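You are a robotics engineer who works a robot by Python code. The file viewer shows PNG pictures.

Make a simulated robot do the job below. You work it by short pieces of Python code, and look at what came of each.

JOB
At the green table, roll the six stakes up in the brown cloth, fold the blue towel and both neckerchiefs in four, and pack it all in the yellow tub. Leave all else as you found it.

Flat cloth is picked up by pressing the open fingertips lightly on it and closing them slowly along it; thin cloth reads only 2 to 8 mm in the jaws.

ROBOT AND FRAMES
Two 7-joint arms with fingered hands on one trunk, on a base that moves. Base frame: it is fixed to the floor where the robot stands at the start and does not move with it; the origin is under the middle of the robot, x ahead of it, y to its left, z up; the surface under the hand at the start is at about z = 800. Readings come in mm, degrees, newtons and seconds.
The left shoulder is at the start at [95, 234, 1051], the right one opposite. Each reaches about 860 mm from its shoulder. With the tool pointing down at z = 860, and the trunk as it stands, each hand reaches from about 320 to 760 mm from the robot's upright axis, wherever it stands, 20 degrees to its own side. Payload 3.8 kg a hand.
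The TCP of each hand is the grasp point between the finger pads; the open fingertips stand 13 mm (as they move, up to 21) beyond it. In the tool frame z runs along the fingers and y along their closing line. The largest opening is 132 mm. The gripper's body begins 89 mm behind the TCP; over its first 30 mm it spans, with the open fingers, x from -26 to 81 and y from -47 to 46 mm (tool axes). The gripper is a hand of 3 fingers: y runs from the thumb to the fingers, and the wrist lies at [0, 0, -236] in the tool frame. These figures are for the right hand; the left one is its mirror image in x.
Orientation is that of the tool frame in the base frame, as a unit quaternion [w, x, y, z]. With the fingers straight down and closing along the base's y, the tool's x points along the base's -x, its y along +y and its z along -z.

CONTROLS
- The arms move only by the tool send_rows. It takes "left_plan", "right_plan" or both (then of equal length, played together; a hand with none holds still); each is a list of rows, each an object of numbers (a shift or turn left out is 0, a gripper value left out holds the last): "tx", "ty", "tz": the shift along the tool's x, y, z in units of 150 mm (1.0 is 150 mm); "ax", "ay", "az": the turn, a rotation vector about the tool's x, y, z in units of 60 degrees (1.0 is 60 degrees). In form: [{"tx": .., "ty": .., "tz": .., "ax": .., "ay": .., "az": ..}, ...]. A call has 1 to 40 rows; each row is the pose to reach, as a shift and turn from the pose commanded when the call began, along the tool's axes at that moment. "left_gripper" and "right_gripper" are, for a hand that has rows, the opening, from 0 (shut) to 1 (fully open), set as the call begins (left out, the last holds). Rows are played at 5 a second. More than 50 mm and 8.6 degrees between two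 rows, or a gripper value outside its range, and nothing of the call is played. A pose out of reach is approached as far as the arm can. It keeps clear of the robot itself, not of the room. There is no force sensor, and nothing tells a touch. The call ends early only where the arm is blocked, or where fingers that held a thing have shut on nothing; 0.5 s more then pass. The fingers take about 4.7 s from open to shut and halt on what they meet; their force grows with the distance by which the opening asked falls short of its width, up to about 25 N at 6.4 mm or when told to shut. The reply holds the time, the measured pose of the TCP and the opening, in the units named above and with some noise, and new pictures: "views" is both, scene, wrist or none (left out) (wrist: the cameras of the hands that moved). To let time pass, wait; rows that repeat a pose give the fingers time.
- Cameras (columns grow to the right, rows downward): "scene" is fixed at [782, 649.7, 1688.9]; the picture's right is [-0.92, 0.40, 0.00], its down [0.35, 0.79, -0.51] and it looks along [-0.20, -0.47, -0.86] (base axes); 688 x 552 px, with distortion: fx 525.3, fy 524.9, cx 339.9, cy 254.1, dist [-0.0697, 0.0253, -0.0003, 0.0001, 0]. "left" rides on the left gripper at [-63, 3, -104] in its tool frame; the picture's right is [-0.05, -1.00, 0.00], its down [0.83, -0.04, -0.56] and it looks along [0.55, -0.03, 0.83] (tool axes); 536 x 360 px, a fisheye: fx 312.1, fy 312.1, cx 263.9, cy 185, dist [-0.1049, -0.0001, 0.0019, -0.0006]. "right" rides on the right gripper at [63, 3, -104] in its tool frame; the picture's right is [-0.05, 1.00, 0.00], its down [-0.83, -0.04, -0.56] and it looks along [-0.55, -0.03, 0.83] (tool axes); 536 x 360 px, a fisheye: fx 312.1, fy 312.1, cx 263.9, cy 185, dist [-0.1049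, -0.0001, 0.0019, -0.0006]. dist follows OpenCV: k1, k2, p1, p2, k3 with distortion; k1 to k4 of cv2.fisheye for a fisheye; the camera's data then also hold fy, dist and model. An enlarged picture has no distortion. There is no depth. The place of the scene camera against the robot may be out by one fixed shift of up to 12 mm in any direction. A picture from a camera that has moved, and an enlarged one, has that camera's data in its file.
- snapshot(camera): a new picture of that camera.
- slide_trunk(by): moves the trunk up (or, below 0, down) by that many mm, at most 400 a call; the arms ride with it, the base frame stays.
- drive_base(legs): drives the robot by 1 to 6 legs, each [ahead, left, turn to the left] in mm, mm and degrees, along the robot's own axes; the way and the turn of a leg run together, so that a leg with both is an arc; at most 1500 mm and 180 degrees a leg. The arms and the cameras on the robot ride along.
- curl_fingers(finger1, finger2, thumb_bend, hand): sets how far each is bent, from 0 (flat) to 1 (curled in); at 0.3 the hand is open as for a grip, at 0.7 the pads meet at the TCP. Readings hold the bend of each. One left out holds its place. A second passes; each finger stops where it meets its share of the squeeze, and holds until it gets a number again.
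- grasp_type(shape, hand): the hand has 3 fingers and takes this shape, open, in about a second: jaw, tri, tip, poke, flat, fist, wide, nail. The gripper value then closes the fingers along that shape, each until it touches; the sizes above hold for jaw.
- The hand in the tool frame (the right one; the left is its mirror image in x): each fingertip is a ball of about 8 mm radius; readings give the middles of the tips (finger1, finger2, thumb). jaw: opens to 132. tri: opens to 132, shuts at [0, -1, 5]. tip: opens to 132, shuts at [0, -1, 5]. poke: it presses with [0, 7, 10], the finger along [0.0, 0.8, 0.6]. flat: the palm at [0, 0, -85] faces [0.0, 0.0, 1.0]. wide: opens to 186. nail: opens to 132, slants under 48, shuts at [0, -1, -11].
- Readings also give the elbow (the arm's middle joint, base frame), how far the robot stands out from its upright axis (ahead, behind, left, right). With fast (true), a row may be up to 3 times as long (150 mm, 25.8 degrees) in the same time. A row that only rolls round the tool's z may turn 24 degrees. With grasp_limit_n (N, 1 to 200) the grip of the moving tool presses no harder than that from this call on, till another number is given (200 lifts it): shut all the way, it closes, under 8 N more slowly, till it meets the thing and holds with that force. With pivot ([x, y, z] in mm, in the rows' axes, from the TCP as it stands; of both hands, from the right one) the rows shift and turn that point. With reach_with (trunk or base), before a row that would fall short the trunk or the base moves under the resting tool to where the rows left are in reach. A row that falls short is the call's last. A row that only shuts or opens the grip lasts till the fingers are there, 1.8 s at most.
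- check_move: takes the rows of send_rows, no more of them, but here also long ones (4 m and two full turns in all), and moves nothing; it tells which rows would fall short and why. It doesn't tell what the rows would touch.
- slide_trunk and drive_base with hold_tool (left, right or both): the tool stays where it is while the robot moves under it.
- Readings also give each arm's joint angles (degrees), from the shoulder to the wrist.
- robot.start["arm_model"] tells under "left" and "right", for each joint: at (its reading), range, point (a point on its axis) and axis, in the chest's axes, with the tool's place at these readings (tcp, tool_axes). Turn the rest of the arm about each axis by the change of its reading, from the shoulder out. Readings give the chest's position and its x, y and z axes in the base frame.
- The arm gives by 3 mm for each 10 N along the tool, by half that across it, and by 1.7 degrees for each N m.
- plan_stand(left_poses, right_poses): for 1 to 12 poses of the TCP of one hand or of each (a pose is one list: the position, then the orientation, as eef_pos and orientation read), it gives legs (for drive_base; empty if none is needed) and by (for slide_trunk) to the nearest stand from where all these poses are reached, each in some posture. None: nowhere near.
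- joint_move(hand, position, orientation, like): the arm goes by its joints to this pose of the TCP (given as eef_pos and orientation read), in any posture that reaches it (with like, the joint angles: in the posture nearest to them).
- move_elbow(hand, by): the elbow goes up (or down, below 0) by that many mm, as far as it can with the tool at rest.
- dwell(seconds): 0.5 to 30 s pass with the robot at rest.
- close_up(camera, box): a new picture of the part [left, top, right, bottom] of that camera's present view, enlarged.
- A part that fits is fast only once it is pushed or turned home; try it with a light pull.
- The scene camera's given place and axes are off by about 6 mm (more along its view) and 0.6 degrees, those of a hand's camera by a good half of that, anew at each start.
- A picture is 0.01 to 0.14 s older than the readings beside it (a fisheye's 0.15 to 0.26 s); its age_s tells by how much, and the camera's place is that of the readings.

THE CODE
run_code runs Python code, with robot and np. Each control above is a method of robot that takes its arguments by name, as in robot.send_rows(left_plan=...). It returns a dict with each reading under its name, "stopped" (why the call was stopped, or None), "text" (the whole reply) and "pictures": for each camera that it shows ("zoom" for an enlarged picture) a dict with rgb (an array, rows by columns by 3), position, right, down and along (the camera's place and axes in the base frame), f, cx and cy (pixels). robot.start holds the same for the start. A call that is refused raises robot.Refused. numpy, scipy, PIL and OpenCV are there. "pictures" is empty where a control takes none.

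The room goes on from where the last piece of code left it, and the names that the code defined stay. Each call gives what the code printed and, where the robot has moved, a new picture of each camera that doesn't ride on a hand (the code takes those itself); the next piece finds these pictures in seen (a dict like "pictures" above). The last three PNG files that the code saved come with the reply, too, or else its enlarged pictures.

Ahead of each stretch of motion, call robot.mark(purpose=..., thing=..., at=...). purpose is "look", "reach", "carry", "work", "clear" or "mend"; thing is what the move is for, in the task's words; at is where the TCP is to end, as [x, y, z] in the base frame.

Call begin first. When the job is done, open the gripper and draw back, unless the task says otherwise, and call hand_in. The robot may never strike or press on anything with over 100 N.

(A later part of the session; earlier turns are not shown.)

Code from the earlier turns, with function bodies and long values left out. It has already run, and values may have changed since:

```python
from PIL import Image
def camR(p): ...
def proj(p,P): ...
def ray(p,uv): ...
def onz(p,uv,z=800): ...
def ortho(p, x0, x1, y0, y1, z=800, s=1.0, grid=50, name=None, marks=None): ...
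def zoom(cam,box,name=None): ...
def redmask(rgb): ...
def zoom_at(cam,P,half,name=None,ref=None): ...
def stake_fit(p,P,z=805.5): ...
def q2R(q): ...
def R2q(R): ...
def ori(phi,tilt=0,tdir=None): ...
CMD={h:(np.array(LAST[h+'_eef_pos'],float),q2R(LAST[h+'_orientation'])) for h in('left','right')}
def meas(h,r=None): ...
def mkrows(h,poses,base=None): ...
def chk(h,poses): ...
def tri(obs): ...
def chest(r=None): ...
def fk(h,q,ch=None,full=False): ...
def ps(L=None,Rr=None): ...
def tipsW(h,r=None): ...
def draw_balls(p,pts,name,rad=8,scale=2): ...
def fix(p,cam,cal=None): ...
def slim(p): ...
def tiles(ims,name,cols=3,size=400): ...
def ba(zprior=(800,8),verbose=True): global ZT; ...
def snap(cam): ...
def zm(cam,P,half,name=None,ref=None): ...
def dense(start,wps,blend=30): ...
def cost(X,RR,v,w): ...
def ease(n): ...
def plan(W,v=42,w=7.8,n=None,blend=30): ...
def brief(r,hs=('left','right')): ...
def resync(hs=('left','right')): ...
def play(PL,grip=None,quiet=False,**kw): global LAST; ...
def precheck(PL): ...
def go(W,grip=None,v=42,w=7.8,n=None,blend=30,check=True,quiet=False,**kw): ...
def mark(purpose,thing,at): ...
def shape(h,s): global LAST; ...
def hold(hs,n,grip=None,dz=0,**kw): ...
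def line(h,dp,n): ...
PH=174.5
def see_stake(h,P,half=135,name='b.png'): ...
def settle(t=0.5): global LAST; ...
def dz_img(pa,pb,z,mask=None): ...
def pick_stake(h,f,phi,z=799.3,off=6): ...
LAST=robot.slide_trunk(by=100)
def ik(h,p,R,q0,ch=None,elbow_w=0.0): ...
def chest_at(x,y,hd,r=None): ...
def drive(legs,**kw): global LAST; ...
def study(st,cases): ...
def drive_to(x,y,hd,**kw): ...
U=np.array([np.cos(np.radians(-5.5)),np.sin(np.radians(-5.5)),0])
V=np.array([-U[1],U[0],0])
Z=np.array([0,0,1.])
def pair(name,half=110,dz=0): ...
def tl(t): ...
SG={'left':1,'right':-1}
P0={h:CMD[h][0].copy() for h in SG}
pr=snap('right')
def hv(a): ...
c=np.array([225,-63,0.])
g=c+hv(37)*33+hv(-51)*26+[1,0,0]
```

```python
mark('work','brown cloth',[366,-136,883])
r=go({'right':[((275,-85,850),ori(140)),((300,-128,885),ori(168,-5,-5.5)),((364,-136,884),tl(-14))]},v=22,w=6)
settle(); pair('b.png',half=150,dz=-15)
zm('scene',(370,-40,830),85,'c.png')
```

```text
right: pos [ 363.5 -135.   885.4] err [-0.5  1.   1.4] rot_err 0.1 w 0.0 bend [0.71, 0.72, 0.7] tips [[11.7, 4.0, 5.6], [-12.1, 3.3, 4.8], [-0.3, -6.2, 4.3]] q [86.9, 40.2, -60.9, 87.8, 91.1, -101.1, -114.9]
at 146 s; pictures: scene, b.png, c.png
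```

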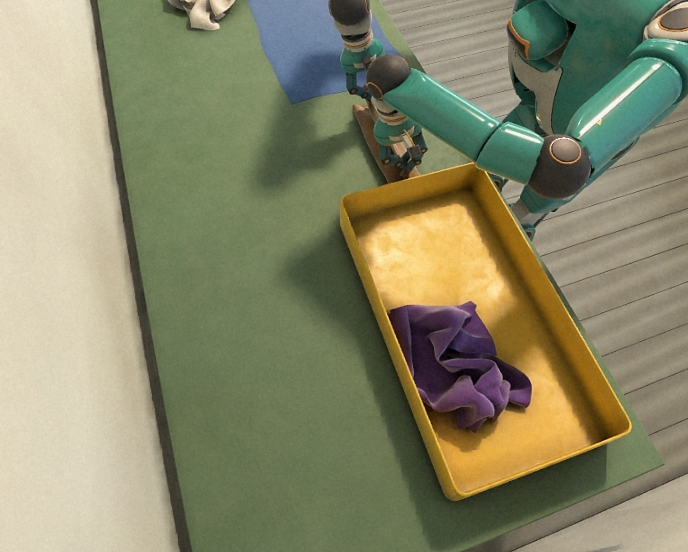

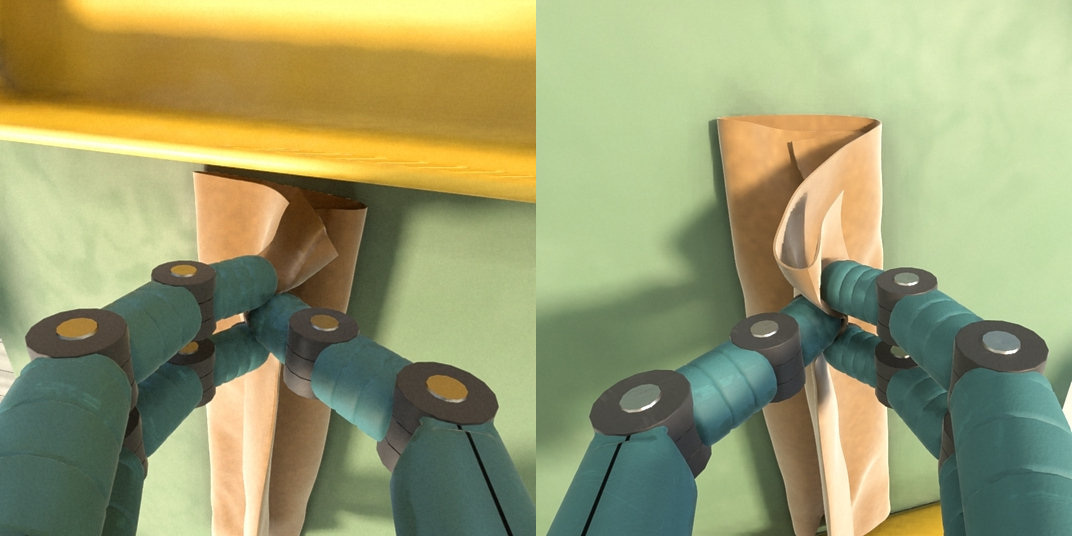

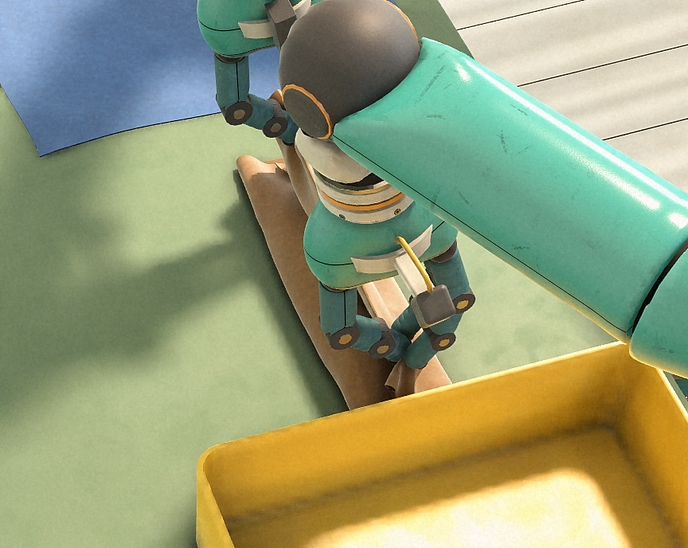

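```python
P2={h:CMD[h][0].copy() for h in SG}
zo={'left':0,'right':3.5}
def atz(p,z): return np.array([p[0],p[1],z])
r=go({h:[(atz(P2[h]+U*45,852+zo[h]),tl(-20)),(atz(P2[h]+U*58,826+zo[h]),tl(-22))] for h in SG},v=14,w=4)
settle(); pair('b.png',half=170,dz=-10)
zm('scene',(370,-40,830),85,'c.png')
ortho(snap('right'),250,500,-230,160,z=815,s=3,grid=10,name='a.png',marks=list(tipsW('right')))
```

```text
left: pos [440.9  57.7 826.5] err [-0.3 -0.   0.5] rot_err 0.4 w 0.0 bend [0.71, 0.71, 0.7] tips [[-11.9, 4.0, 5.4], [11.9, 5.5, 5.3], [-0.3, -3.9, 4.3]] q [88.8, 32.4, -68.2, 56.6, -86.5, 99.9, 42.6]
right: pos [ 420.9 -140.5  830.7] err [-0.8  1.1  1.2] rot_err 0.4 w 0.0 bend [0.71, 0.72, 0.7] tips [[11.7, 4.0, 5.6], [-12.1, 3.3, 4.8], [-0.3, -6.2, 4.3]] q [88.9, 27.2, -64.0, 53.4, 89.8, -102.0, -136.0]
at 152 s; pictures: scene, b.png, c.png, a.png
```

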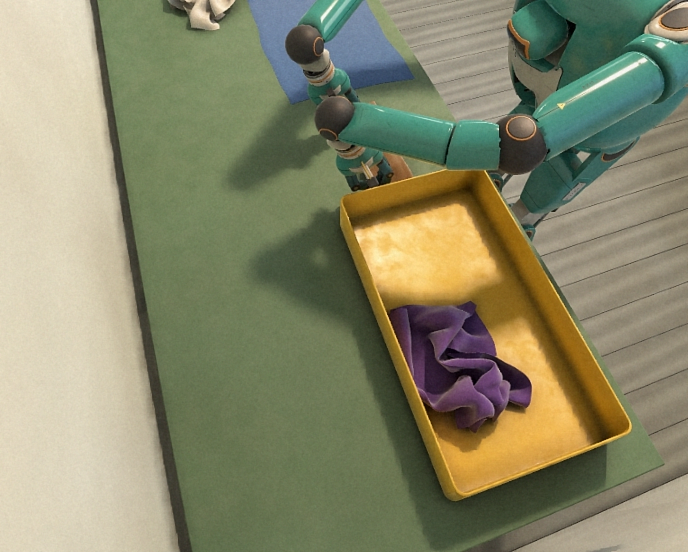

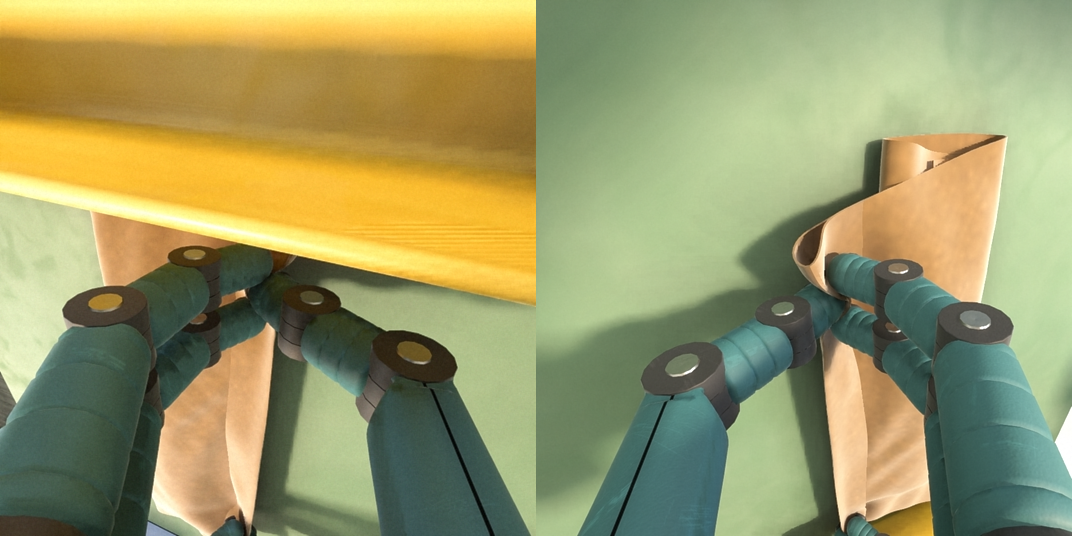

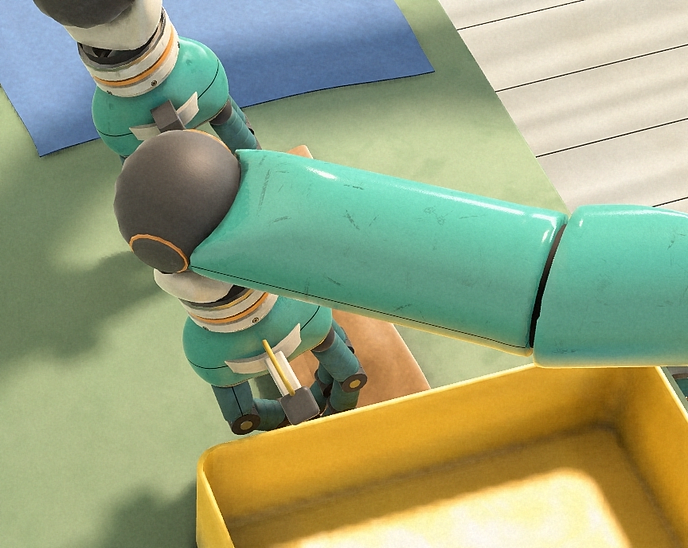

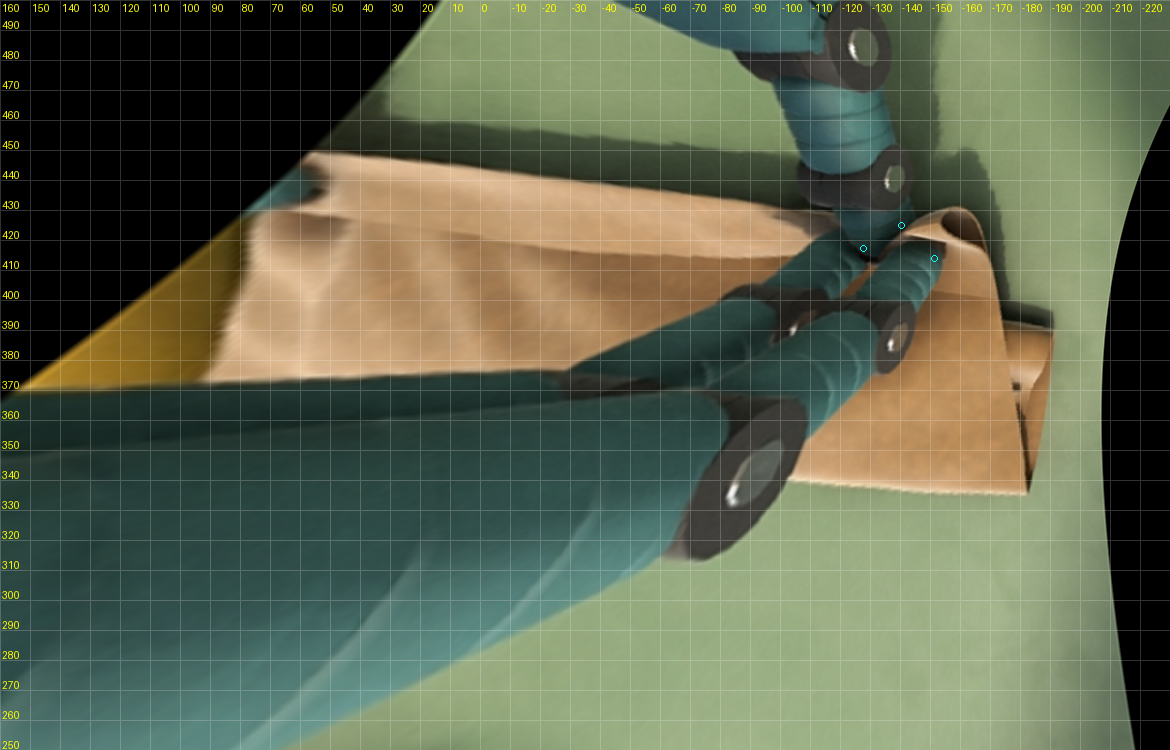

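```python
P3={h:CMD[h][0].copy() for h in SG}
r=play({h:line(h,U*9,3) for h in SG},quiet=True)
mark('clear','brown cloth',[375,-45,875])
r=play({h:[(P3[h]+U*(9+d)+Z*z,tl(-22)) for d,z in[(4,0),(9,0),(14,0),(19,2),(24,6),(28,14)]] for h in SG},{'left':80,'right':80},quiet=True)
r=go({'left':[(atz(P3['left']+U*30,868),tl(-16)),((378,18,880),tl(0))],'right':[(atz(P3['right']+U*30,872),tl(-16)),((371,-106,883),tl(0))]},v=28,w=7)
settle(); pair('b.png',half=170,dz=-30)
zm('scene',(380,-40,820),80,'c.png')
ortho(snap('right'),250,500,-230,160,z=812,s=3,grid=10,name='a.png',marks=list(tipsW('right')))
```

```text
left: pos [377.2  18.4 880.3] err [-0.8  0.4  0.3] rot_err 0.3 w 80.6 bend [0.46, 0.46, 0.45] tips [[-12.1, 47.9, 5.0], [11.9, 48.5, 5.3], [-0.1, -48.8, 3.6]] q [89.6, 44.5, -67.3, 102.0, -97.4, 91.2, 75.8]
right: pos [ 369.5 -105.   884.6] err [-1.5  1.   1.6] rot_err 0.2 w 80.5 bend [0.46, 0.46, 0.46] tips [[11.5, 48.2, 5.1], [-11.7, 47.5, 4.8], [0.3, -48.9, 4.1]] q [88.5, 40.2, -63.9, 98.9, 80.5, -94.8, -104.5]
at 157 s; pictures: scene, b.png, c.png, a.png
```

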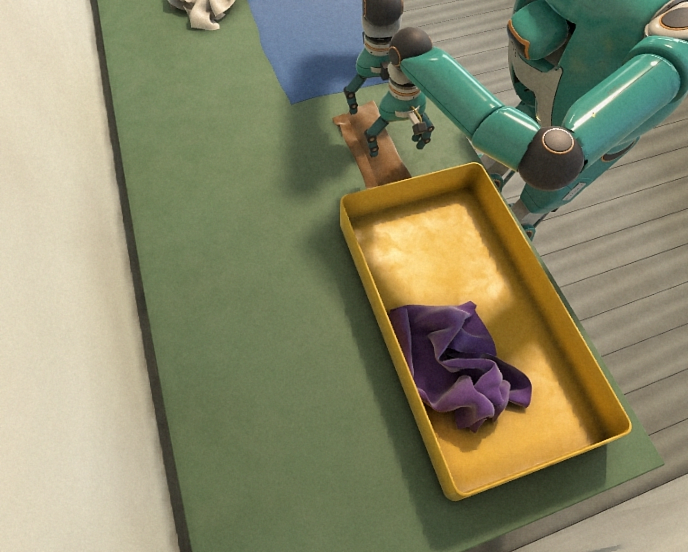

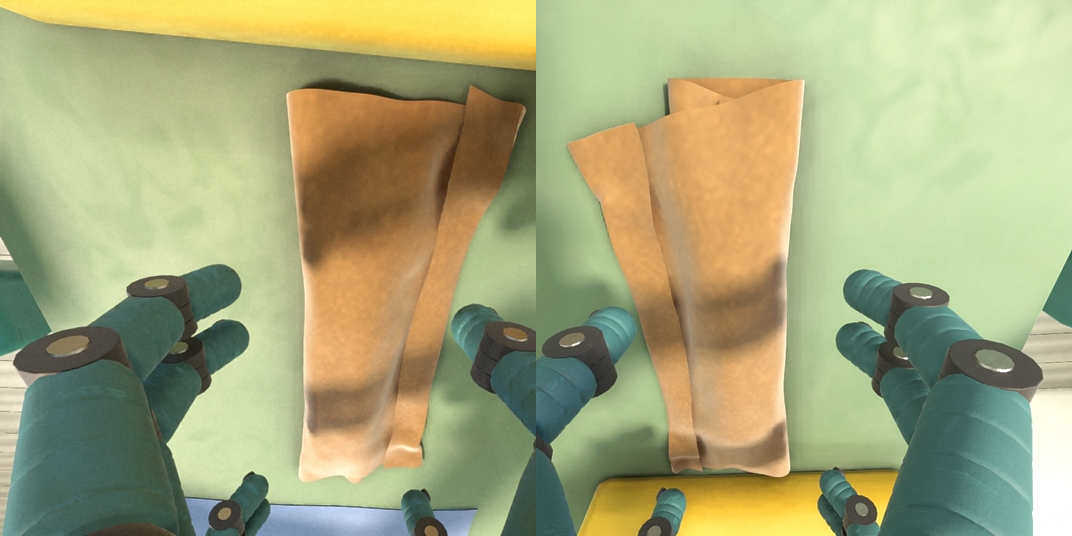

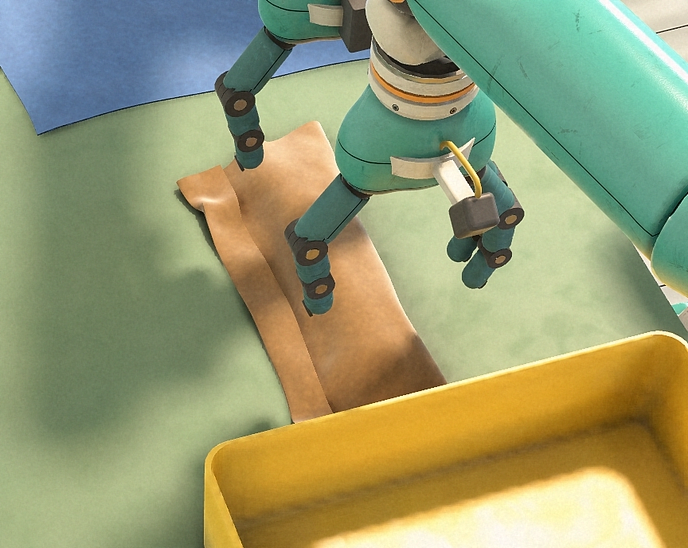

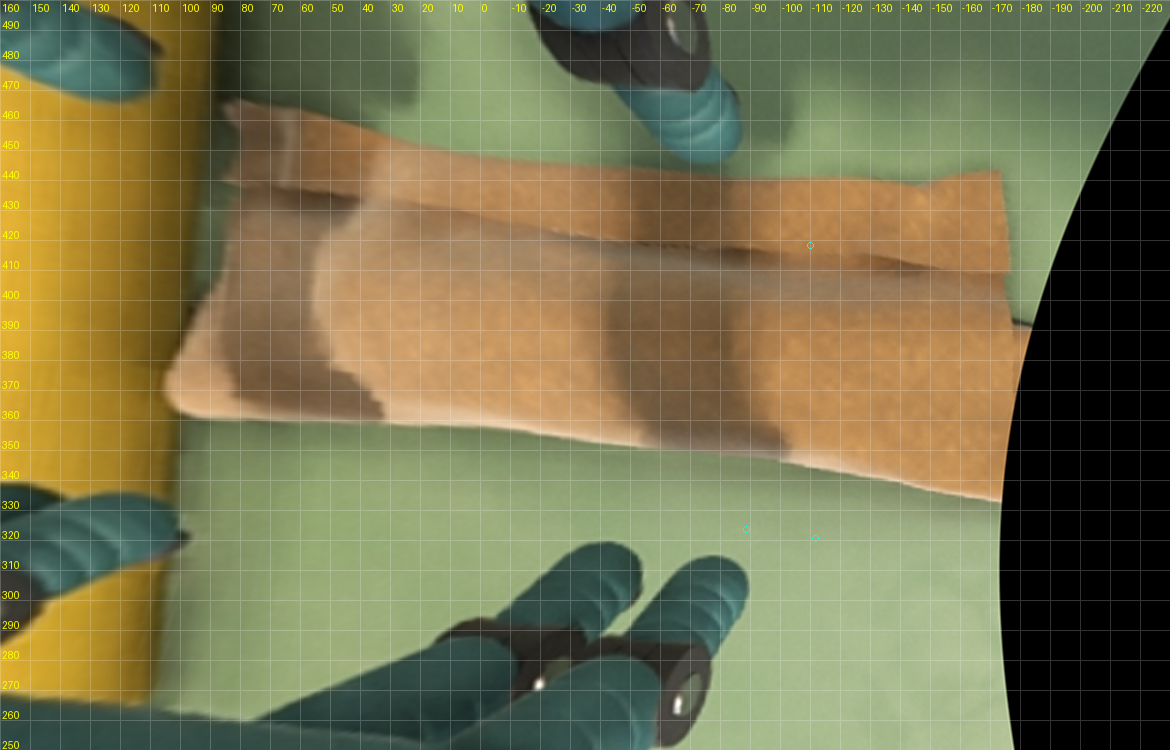

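```python
mark('reach','roll of stakes',[378,-50,819])
r=go({'left':[((380,4,850),tl(0)),((380,4,817.5),tl(0))],'right':[((377.5,-103,853),tl(0)),((377.5,-103,820),tl(0))]},v=24)
r=hold(SG,9,{'left':0,'right':0},grasp_limit_n=12)
settle(); brief(LAST); pair('a.png',half=150)
zm('scene',(380,-40,820),80,'c.png')
```

```text
left: pos [379.2   4.  818.4] err [-0.8  0.   0.9] rot_err 0.1 w 80.6 bend [0.46, 0.46, 0.45] tips [[-12.1, 47.9, 5.0], [11.9, 48.5, 5.3], [-0.1, -48.8, 3.6]] q [85.5, 39.9, -71.1, 97.1, -103.4, 86.4, 74.7]
right: pos [ 376.8 -101.8  821.3] err [-0.7  1.2  1.3] rot_err 0.1 w 80.5 bend [0.46, 0.46, 0.46] tips [[11.5, 48.2, 5.1], [-11.7, 47.5, 4.8], [0.3, -48.9, 4.1]] q [84.8, 37.5, -68.6, 94.2, 75.5, -88.6, -106.8]
left: pos [379.1   4.5 819.1] err [-0.9  0.5  1.6] rot_err 0.2 w 26.3 bend [0.65, 0.64, 0.61] tips [[-11.7, 17.3, 5.0], [12.2, 19.1, 5.3], [-0.3, -21.2, 2.6]] q [85.5, 40.0, -71.0, 97.2, -103.4, 86.4, 74.8]
right: pos [ 376.5 -101.8  822. ] err [-1.   1.2  2. ] rot_err 0.1 w 25.4 bend [0.65, 0.64, 0.62] tips [[11.9, 16.2, 4.8], [-11.5, 18.3, 5.3], [0.1, -19.7, 3.1]] q [84.9, 37.5, -68.6, 94.3, 75.6, -88.6, -106.8]
left: pos [379.    4.4 819.5] err [-1.   0.4  2. ] rot_err 0.2 w 22.1 bend [0.67, 0.65, 0.63] tips [[-12.1, 13.4, 3.8], [12.9, 16.1, 4.1], [-0.4, -19.0, 3.2]] q [85.5, 40.0, -71.0, 97.2, -103.3, 86.4, 74.7]
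right: pos [ 376.7 -101.8  822.7] err [-0.8  1.2  2.7] rot_err 0.1 w 22.9 bend [0.66, 0.65, 0.63] tips [[12.2, 15.6, 3.5], [-12.3, 17.0, 3.7], [0.2, -18.9, 3.1]] q [84.9, 37.5, -68.5, 94.3, 75.6, -88.6, -106.8]
at 164 s; pictures: scene, a.png, c.png
```

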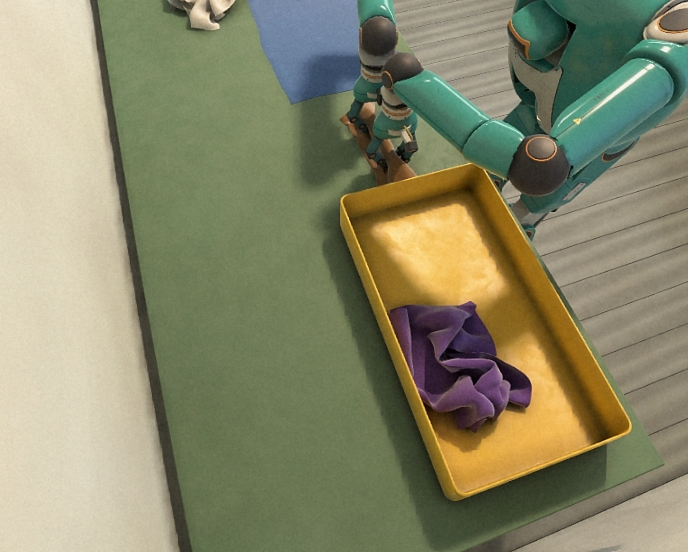

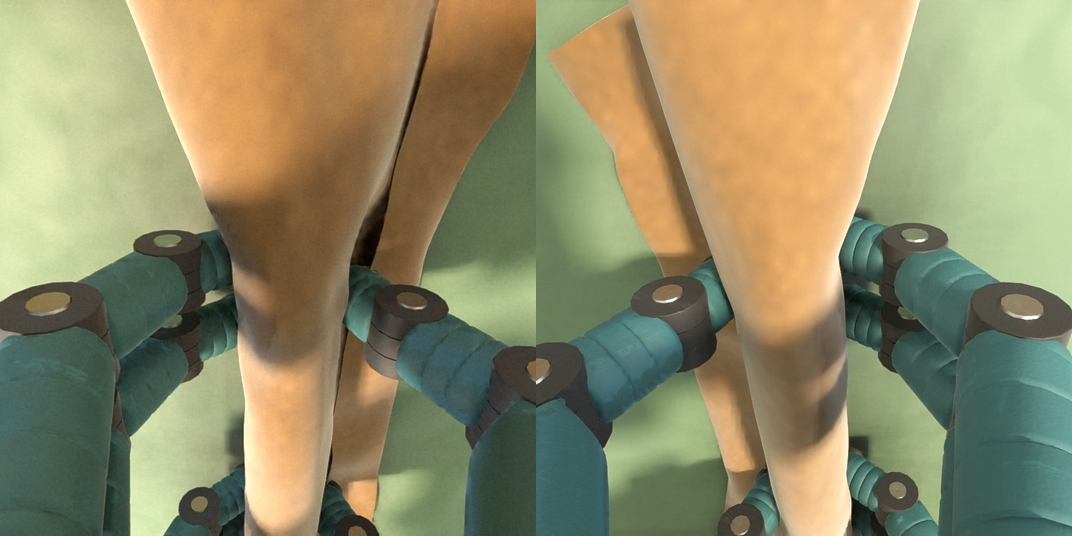

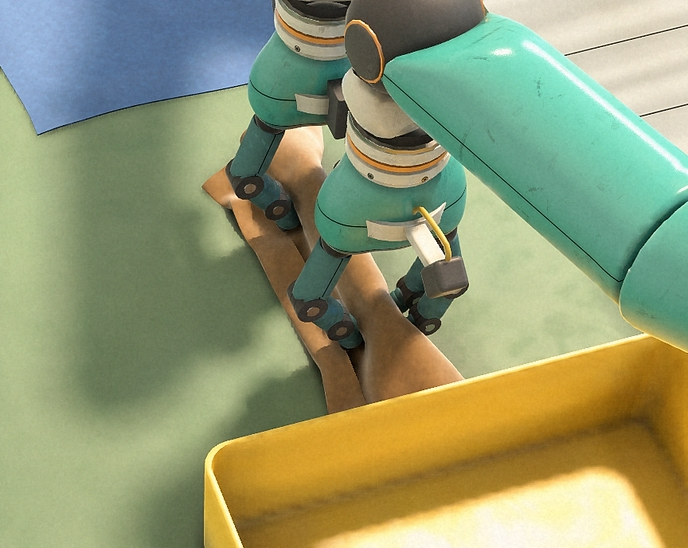

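```python
mark('work','roll of stakes',[280,-40,830])
P4={h:CMD[h][0].copy() for h in SG}
for t,dx in ((40,-135),(35,-135),(30,-135),(45,-100)):
    print(t,dx,[chk(h,[(P4[h]+Z*70+U*dx/2,tl(t/2)),(P4[h]+Z*55+U*dx,tl(t)),(P4[h]+Z*8+U*(dx+50),tl(t+8))])[:150] for h in SG])
r=go({h:[(P4[h]+Z*40,tl(0)),(P4[h]+Z*75-U*40,tl(15))] for h in SG},v=16,w=4)
settle(); pair('a.png',half=170,dz=-10)
zm('scene',(350,-40,870),80,'c.png')
```

```text
40 -135 ['left hand would fall short: row 2, 3 (row 2: joint 4 at its end (1 is at the shoulder); short by 17.0 mm and 5.0 degrees; another posture of the arm r', "right hand would fall short: row 2, 3 (row 2: the arm would meet the robot's body; short by 17.0 mm and 5.0 degrees; the last pose is in reach with th"]
35 -135 ['left hand would fall short: row 2, 3 (row 2: joint 4 at its end (1 is at the shoulder); short by 9.0 mm and 2.0 degrees; another posture of the arm re', "right hand would fall short: row 2, 3 (row 2: the arm would meet the robot's body; short by 9.0 mm and 2.0 degrees; another posture of the arm reaches"]
30 -135 ["left hand would fall short: row 3 (row 3: the arm would meet the robot's body; short by 51.0 mm and 6.0 degrees; another posture of the arm reaches th", "right hand would fall short: row 3 (row 3: the arm would meet the robot's body; short by 54.0 mm and 6.0 degrees; another posture of the arm reaches t"]
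45 -100 ["left hand would fall short: row 2, 3 (row 2: the arm would meet the robot's body; short by 11.0 mm and 5.0 degrees; another posture of the arm reaches", "right hand would fall short: row 2, 3 (row 2: the arm would meet the robot's body; short by 11.0 mm and 5.0 degrees; another posture of the arm reache"]
left: pos [339.4   8.  893.4] err [-0.8  0.2  0.9] rot_err 0.2 w 16.9 bend [0.69, 0.67, 0.65] tips [[-11.9, 11.0, 4.0], [11.9, 13.6, 3.5], [0.5, -13.8, 2.2]] q [90.4, 45.4, -69.5, 121.3, -111.6, 92.8, 94.0]
right: pos [336.6 -98.2 896.7] err [-1.1  1.   1.7] rot_err 0.2 w 16.2 bend [0.67, 0.67, 0.65] tips [[11.4, 13.1, 4.2], [-11.8, 13.2, 3.8], [-0.3, -15.0, 2.6]] q [89.1, 43.4, -66.9, 119.0, 67.8, -94.7, -88.0]
at 167 s; pictures: scene, a.png, c.png
```

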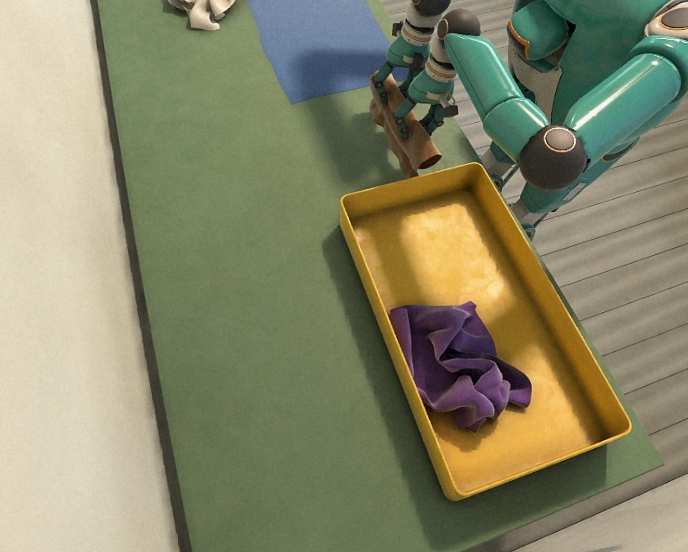

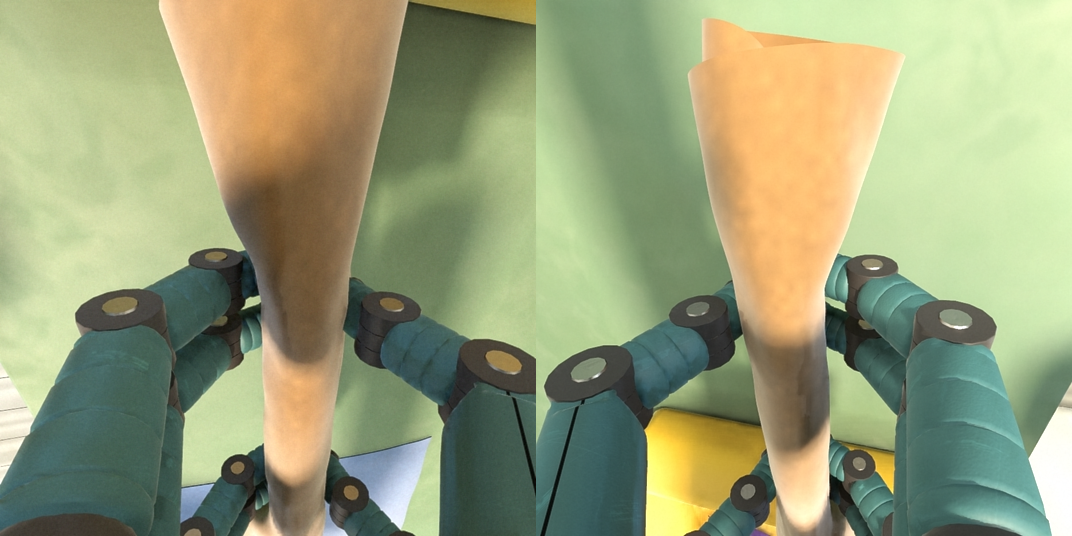

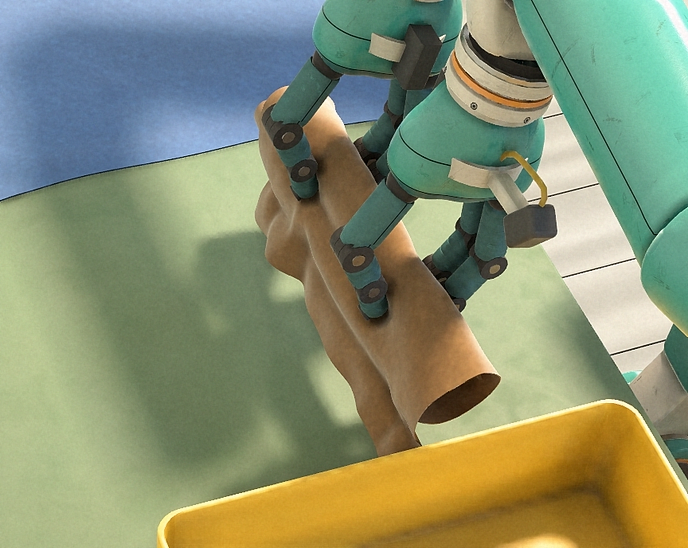

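```python
P5={h:CMD[h][0].copy() for h in SG}
r=go({h:[(P5[h]+Z*10,tl(20))] for h in SG},v=16,w=4,quiet=True)
drive([[-100,0,0]])
P6={'left':np.array([240,17,0.]),'right':np.array([237,-89,3.])}
print({h:CMD[h][0] for h in SG})
P6={h:atz(CMD[h][0],zo[h]) for h in SG}
r=go({h:[(P6[h]+Z*882,tl(22)),(P6[h]+U*26+Z*861,tl(26)),(P6[h]+U*50+Z*842,tl(30))] for h in SG},v=12,w=4)
settle(); pair('a.png',half=170,dz=-10)
zm('scene',(290,-40,830),80,'c.png')
```

```text
base [-186.0, 2.7, -5.7] None 172.6
left: pos [240.5  17.2 903. ] err [0. 0. 0.] rot_err 0.0 w 16.9 bend [0.69, 0.67, 0.65] tips [[-11.9, 11.0, 4.0], [11.9, 13.6, 3.5], [0.5, -13.8, 2.2]] q [91.0, 45.7, -70.1, 125.3, -116.0, 94.2, 97.4]
right: pos [237.9 -89.  905.9] err [0. 0. 0.] rot_err 0.0 w 16.0 bend [0.67, 0.67, 0.65] tips [[11.4, 13.1, 4.2], [-11.8, 13.2, 3.8], [-0.3, -15.0, 2.6]] q [89.8, 43.8, -67.6, 122.9, 63.6, -95.6, -84.9]
{'left': array([240.5,  17.2, 903. ]), 'right': array([237.9, -89. , 905.9])}
left: pos [289.1  11.7 842.8] err [-1.2 -0.7  0.8] rot_err 0.3 w 16.7 bend [0.69, 0.67, 0.65] tips [[-11.9, 11.0, 4.0], [11.9, 13.6, 3.5], [0.5, -13.8, 2.2]] q [85.2, 43.3, -77.9, 119.7, -136.5, 87.9, 96.9]
right: pos [287.1 -94.4 845.3] err [-0.6 -0.6 -0.2] rot_err 0.4 w 16.0 bend [0.67, 0.67, 0.65] tips [[11.4, 13.1, 4.2], [-11.8, 13.2, 3.8], [-0.3, -15.0, 2.6]] q [85.0, 41.7, -76.3, 117.2, 43.9, -88.4, -85.5]
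at 176 s; pictures: scene, a.png, c.png
```

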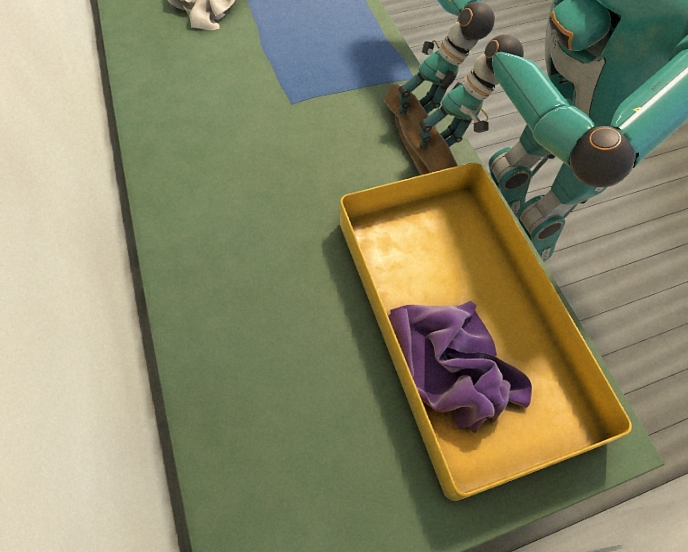

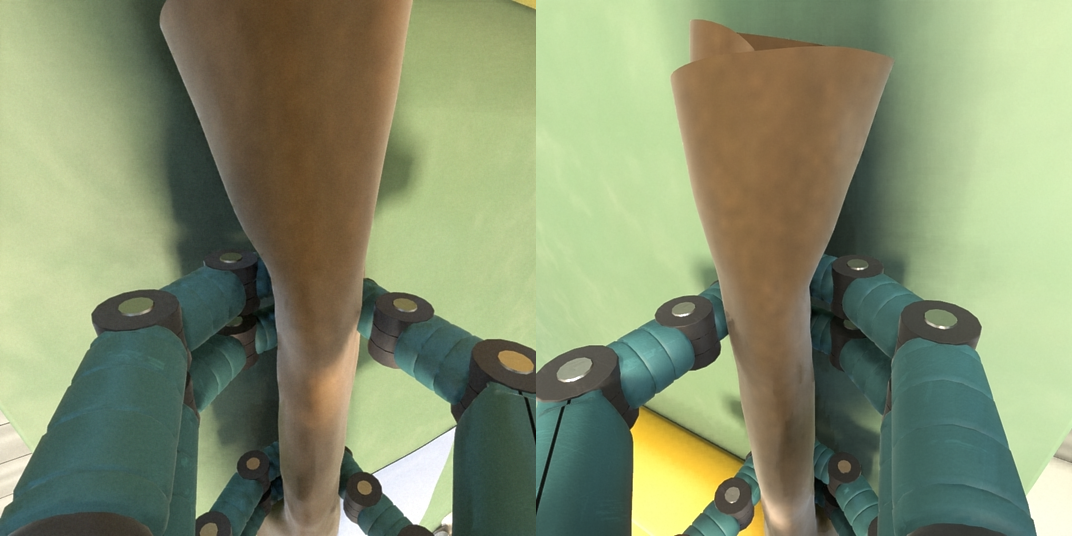

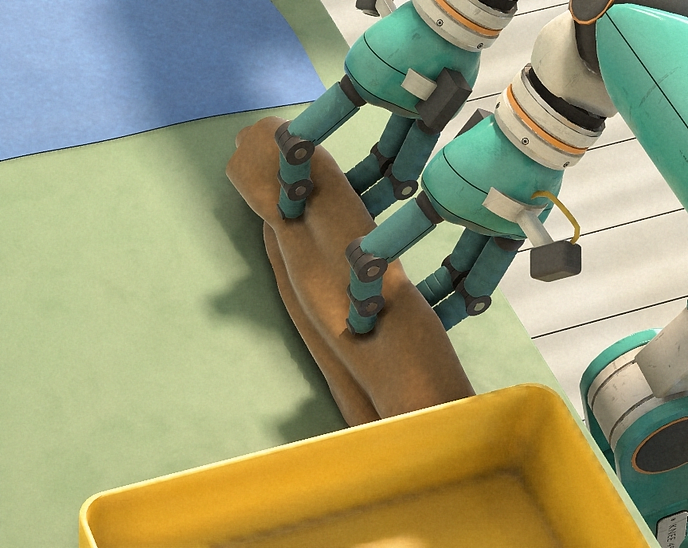

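```python
r=go({h:[(P6[h]+U*44+Z*829,tl(42))] for h in SG},v=8,w=4)
mark('clear','roll of stakes',[285,-40,900])
seq=[(44,829,41),(44,829,38),(44,829,35),(44,829.5,32),(44,830,29),(44,830,26),(44,830,23),(44,831,20),(44,833,17)]
r=play({h:[(P6[h]+U*u+Z*z,tl(t)) for u,z,t in seq] for h in SG},{'left':75,'right':75},quiet=True)
r=go({h:[(P6[h]+U*40+Z*870,tl(8)),(P6[h]+U*60+Z*930+V*SG[h]*25,tl(0))] for h in SG},v=30)
settle(); pair('a.png',half=170,dz=-60)
zm('scene',(280,-40,820),70,'c.png')
ortho(snap('right'),170,400,-230,160,z=812,s=3,grid=10,name='b.png')
```

```text
left: pos [283.6  12.5 830. ] err [-0.7 -0.5  1. ] rot_err 0.2 w 16.7 bend [0.69, 0.67, 0.65] tips [[-11.9, 11.0, 4.0], [11.9, 13.6, 3.5], [0.5, -13.8, 2.2]] q [82.6, 41.2, -85.4, 124.1, -155.1, 92.2, 105.4]
right: pos [281.5 -93.2 832.8] err [-0.2  0.   0.3] rot_err 0.3 w 16.0 bend [0.67, 0.67, 0.65] tips [[11.4, 13.1, 4.2], [-11.8, 13.2, 3.8], [-0.3, -15.0, 2.6]] q [82.0, 39.8, -83.1, 122.0, 25.4, -92.2, -77.3]
left: pos [301.6  36.1 931.1] err [-1.  -0.2  1.1] rot_err 0.1 w 78.1 bend [0.47, 0.47, 0.46] tips [[-12.3, 45.0, 4.9], [12.1, 45.1, 5.6], [-0.1, -46.8, 4.7]] q [94.6, 46.4, -65.0, 98.0, -92.1, 94.7, 71.6]
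right: pos [ 294.9 -119.1  934. ] err [-0.3  0.5  0.5] rot_err 0.1 w 76.5 bend [0.47, 0.47, 0.47] tips [[12.5, 46.6, 4.3], [-11.9, 45.4, 4.6], [0.4, -47.7, 3.7]] q [93.9, 43.7, -62.6, 94.9, 86.3, -96.8, -110.1]
at 182 s; pictures: scene, a.png, c.png, b.png
```

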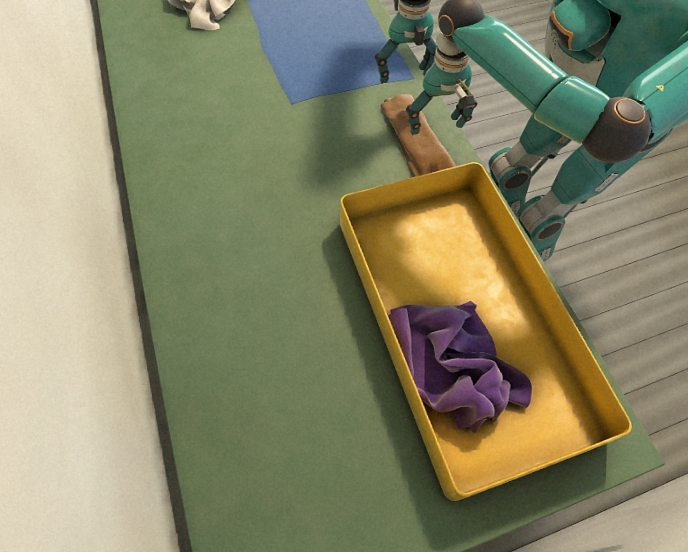

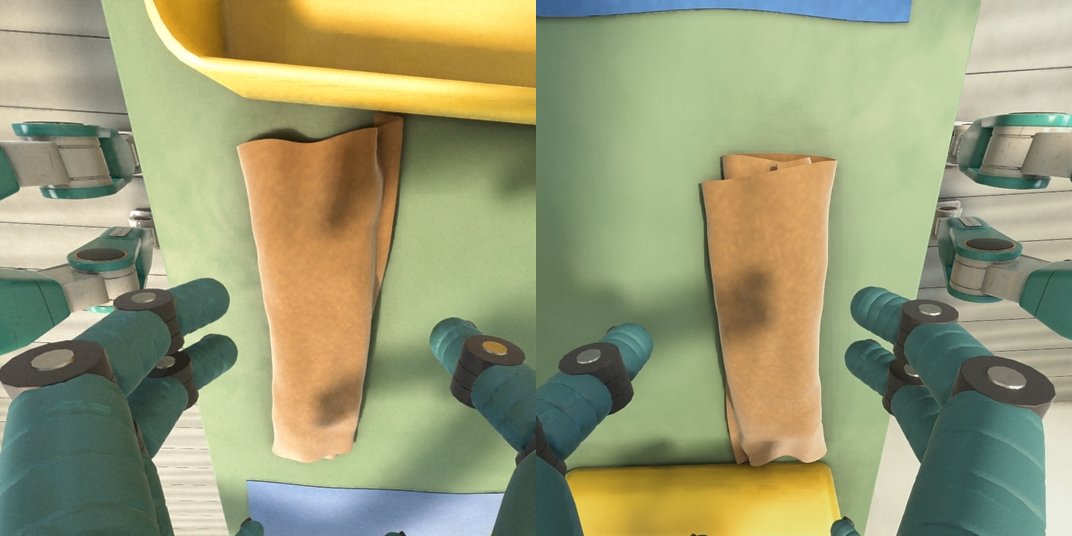

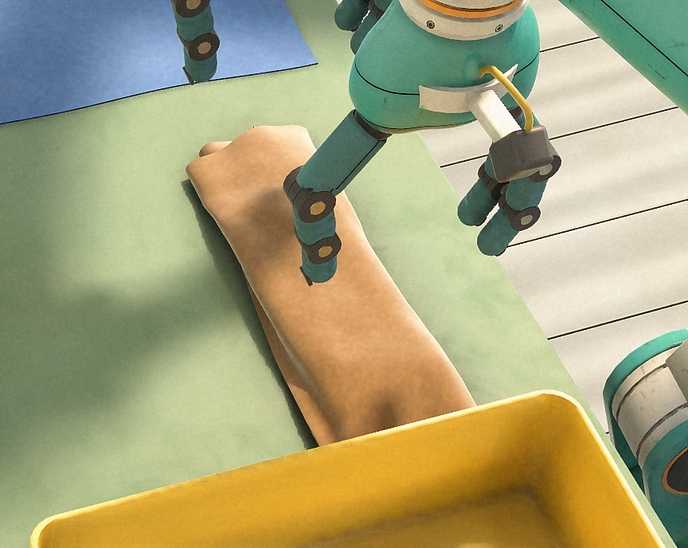

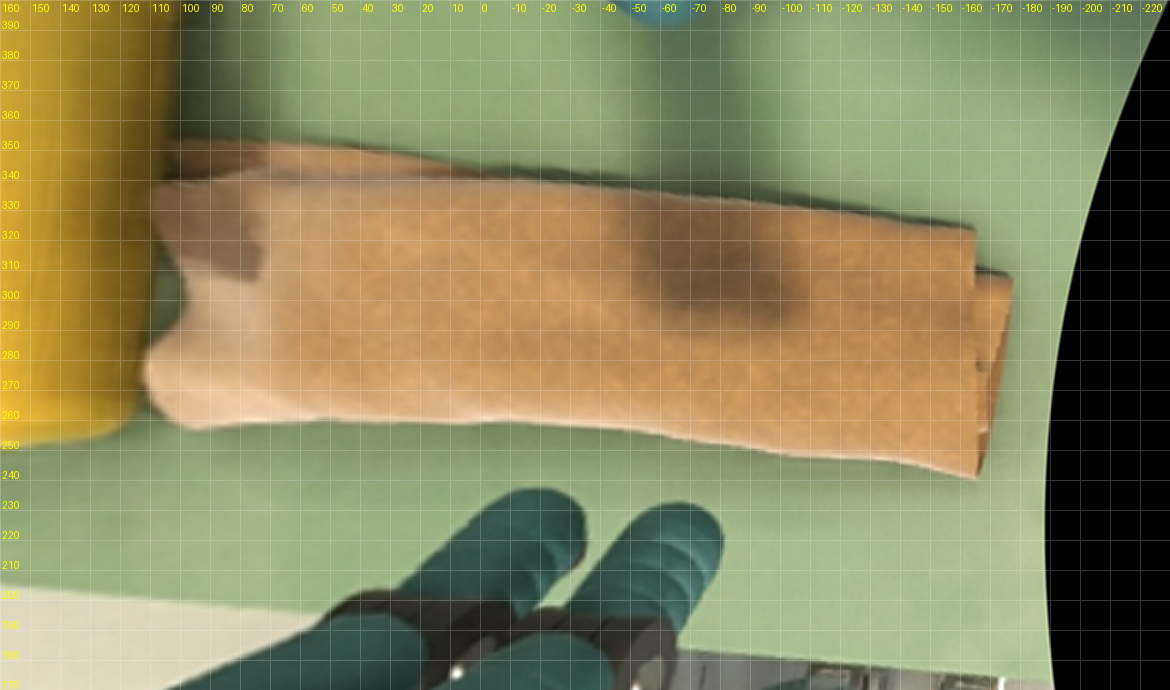

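```python
mark('mend','roll of stakes',[295,-35,817])
r=go({'left':[((295,18,870),tl(0)),((295,18,815.5),tl(0))],'right':[((294,-88,873),tl(0)),((294,-88,818.5),tl(0))]},grip={'left':100,'right':100},v=22,quiet=True)
r=hold(SG,13,{'left':0,'right':0},grasp_limit_n=10)
settle(); brief(LAST); pair('a.png',half=150)
zm('scene',(295,-40,820),70,'c.png')
```

```text
left: pos [293.1  17.5 816.8] err [-1.9 -0.5  1.3] rot_err 0.2 w 32.8 bend [0.62, 0.63, 0.58] tips [[-12.4, 20.6, 5.0], [12.7, 20.6, 6.1], [-0.4, -30.6, 3.7]] q [86.0, 40.1, -71.5, 94.5, -102.8, 85.5, 72.4]
right: pos [293.7 -88.2 820.3] err [-0.3 -0.2  1.8] rot_err 0.3 w 32.2 bend [0.61, 0.61, 0.59] tips [[11.8, 21.6, 6.5], [-12.1, 22.5, 5.1], [0.4, -28.3, 3.8]] q [86.7, 36.0, -70.0, 89.8, 76.5, -87.0, -109.3]
left: pos [293.2  17.6 816.8] err [-1.8 -0.4  1.3] rot_err 0.2 w 32.9 bend [0.62, 0.63, 0.58] tips [[-12.4, 20.6, 5.0], [11.8, 20.4, 5.0], [-0.4, -30.6, 3.7]] q [86.0, 40.1, -71.5, 94.5, -102.8, 85.5, 72.4]
right: pos [293.7 -88.2 820.3] err [-0.3 -0.2  1.8] rot_err 0.3 w 32.2 bend [0.61, 0.61, 0.59] tips [[11.8, 21.6, 6.5], [-12.1, 22.5, 5.1], [0.4, -28.3, 3.8]] q [86.7, 36.0, -70.0, 89.8, 76.5, -87.0, -109.3]
at 191 s; pictures: scene, a.png, c.png
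```

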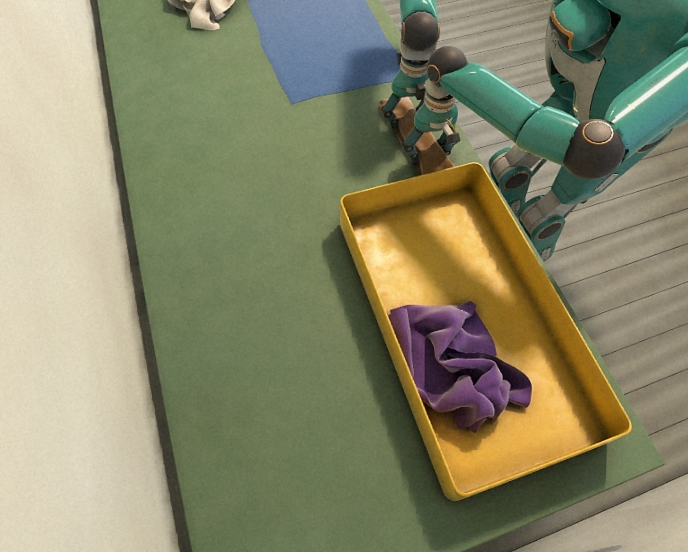

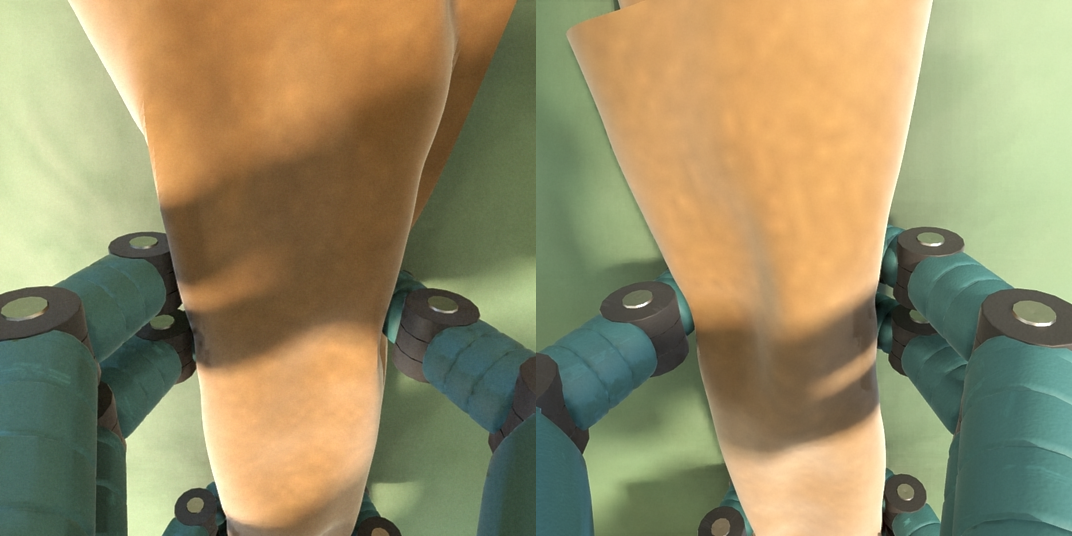

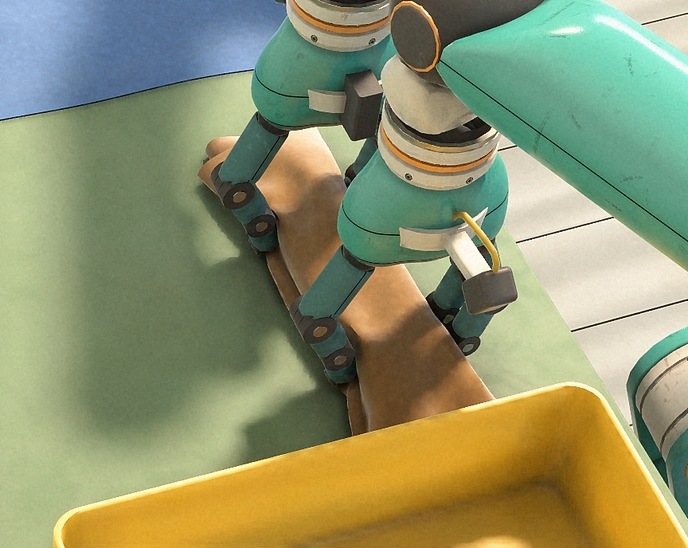

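```python
P4={h:CMD[h][0].copy() for h in SG}
r=go({h:[(P4[h]+Z*40,tl(0)),(P4[h]+Z*72+U*45,tl(0))] for h in SG},v=16,w=4)
settle(); pair('a.png',half=170,dz=-10)
zm('scene',(340,-40,870),75,'c.png')
```

```text
left: pos [325.3  14.8 879.1] err [30.3 -3.2 63.6] rot_err 0.1 w 11.7 bend [0.68, 0.7, 0.64] tips [[-12.1, 12.0, 5.1], [11.9, 9.3, 4.9], [0.0, -17.3, 4.1]] q [92.1, 40.2, -68.0, 89.0, -97.2, 90.6, 67.7]
right: pos [325.5 -91.1 881.8] err [31.5 -3.1 63.3] rot_err 0.2 w 8.6 bend [0.71, 0.71, 0.67] tips [[11.1, 7.2, 4.3], [-11.9, 7.4, 4.3], [-0.4, -11.2, 1.8]] q [92.5, 35.7, -66.3, 83.6, 81.5, -92.1, -114.2]
STOPPED: stopped in row 7 (left hand): the held thing left the tool; the commanded pose is now the measured one
clock: 192.9
left_eef_pos: [325.3, 14.8, 879.1]
left_orientation: [0.0, -0.673, 0.74, -0.001]
left_width: 11.7
left_shape: jaw
left_bend: [0.68, 0.7, 0.64]
left_fingertips: [[-12.1, 12.0, 5.1], [11.9, 9.3, 4.9], [0.0, -17.3, 4.1]]
left_joint angles: [92.1, 40.2, -68.0, 89.0, -97.2, 90.6, 67.7]
left_elbow: [209.9, 291.2, 1115.9]
right_eef_pos: [325.5, -91.1, 881.8]
right_orientation: [0.001, -0.673, 0.74, 0.001]
right_width: 8.6
right_shape: jaw
right_bend: [0.71, 0.71, 0.67]
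right_fingertips: [[11.1, 7.2, 4.3], [-11.9, 7.4, 4.3], [-0.4, -11.2, 1.8]]
right_joint angles: [92.5, 35.7, -66.3, 83.6
Traceback (most recent call last):
  File "code53", line 3, in <module>
    r=go({h:[(P4[h]+Z*40,tl(0)),(P4[h]+Z*72+U*45,tl(0))] for h in SG},v=16,w=4)
  File "code12", line 62, in go
    return play(PL,grip,quiet,**kw)
  File "code12", line 47, in play
    brief(r,PL.keys()); print(r['text'][:600]); resync(PL.keys()); raise RuntimeError('stopped: '+str(r['stopped']))
                                                                   ^^^^^^^^^^^^^^^^^^^^^^^^^^^^^^^^^^^^^^^^^^^^^^^^^
RuntimeError: stopped: stopped in row 7 (left hand): the held thing left the tool; the commanded pose is now the measured one
at 193 s; pictures: scene
```

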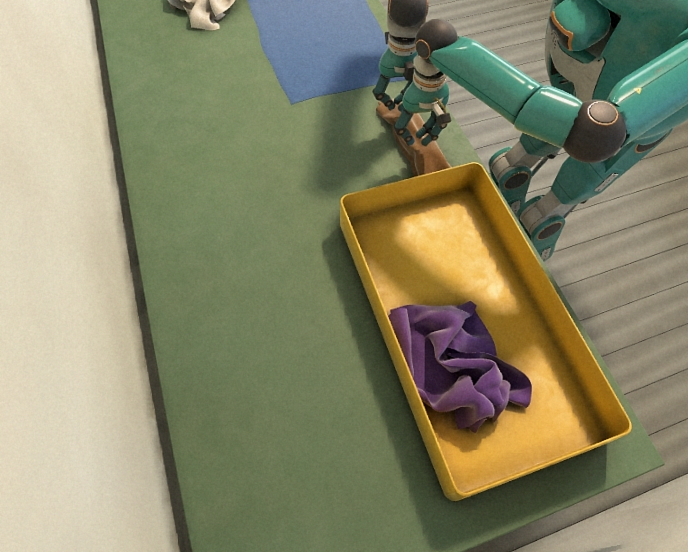

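```python
settle(); brief(LAST)
pair('a.png',half=175,dz=-50)
zm('scene',(300,-40,820),70,'c.png')
ortho(snap('right'),170,400,-230,160,z=812,s=3,grid=10,name='b.png')
```

```text
left: pos [325.2  14.8 879.2] err [-0.1  0.   0.1] rot_err 0.1 w 0.0 bend [0.71, 0.71, 0.7] tips [[-11.8, 4.1, 4.9], [12.2, 3.8, 4.9], [-0.3, -7.4, 4.3]] q [92.1, 40.3, -68.0, 89.0, -97.3, 90.5, 67.7]
right: pos [325.6 -91.  881.9] err [0.1 0.1 0.1] rot_err 0.3 w 0.0 bend [0.72, 0.72, 0.71] tips [[11.9, 2.5, 5.4], [-12.1, 2.7, 5.1], [0.1, -6.0, 3.5]] q [92.6, 35.8, -66.3, 83.7, 81.4, -92.1, -114.1]
at 194 s; pictures: scene, a.png, c.png, b.png
```

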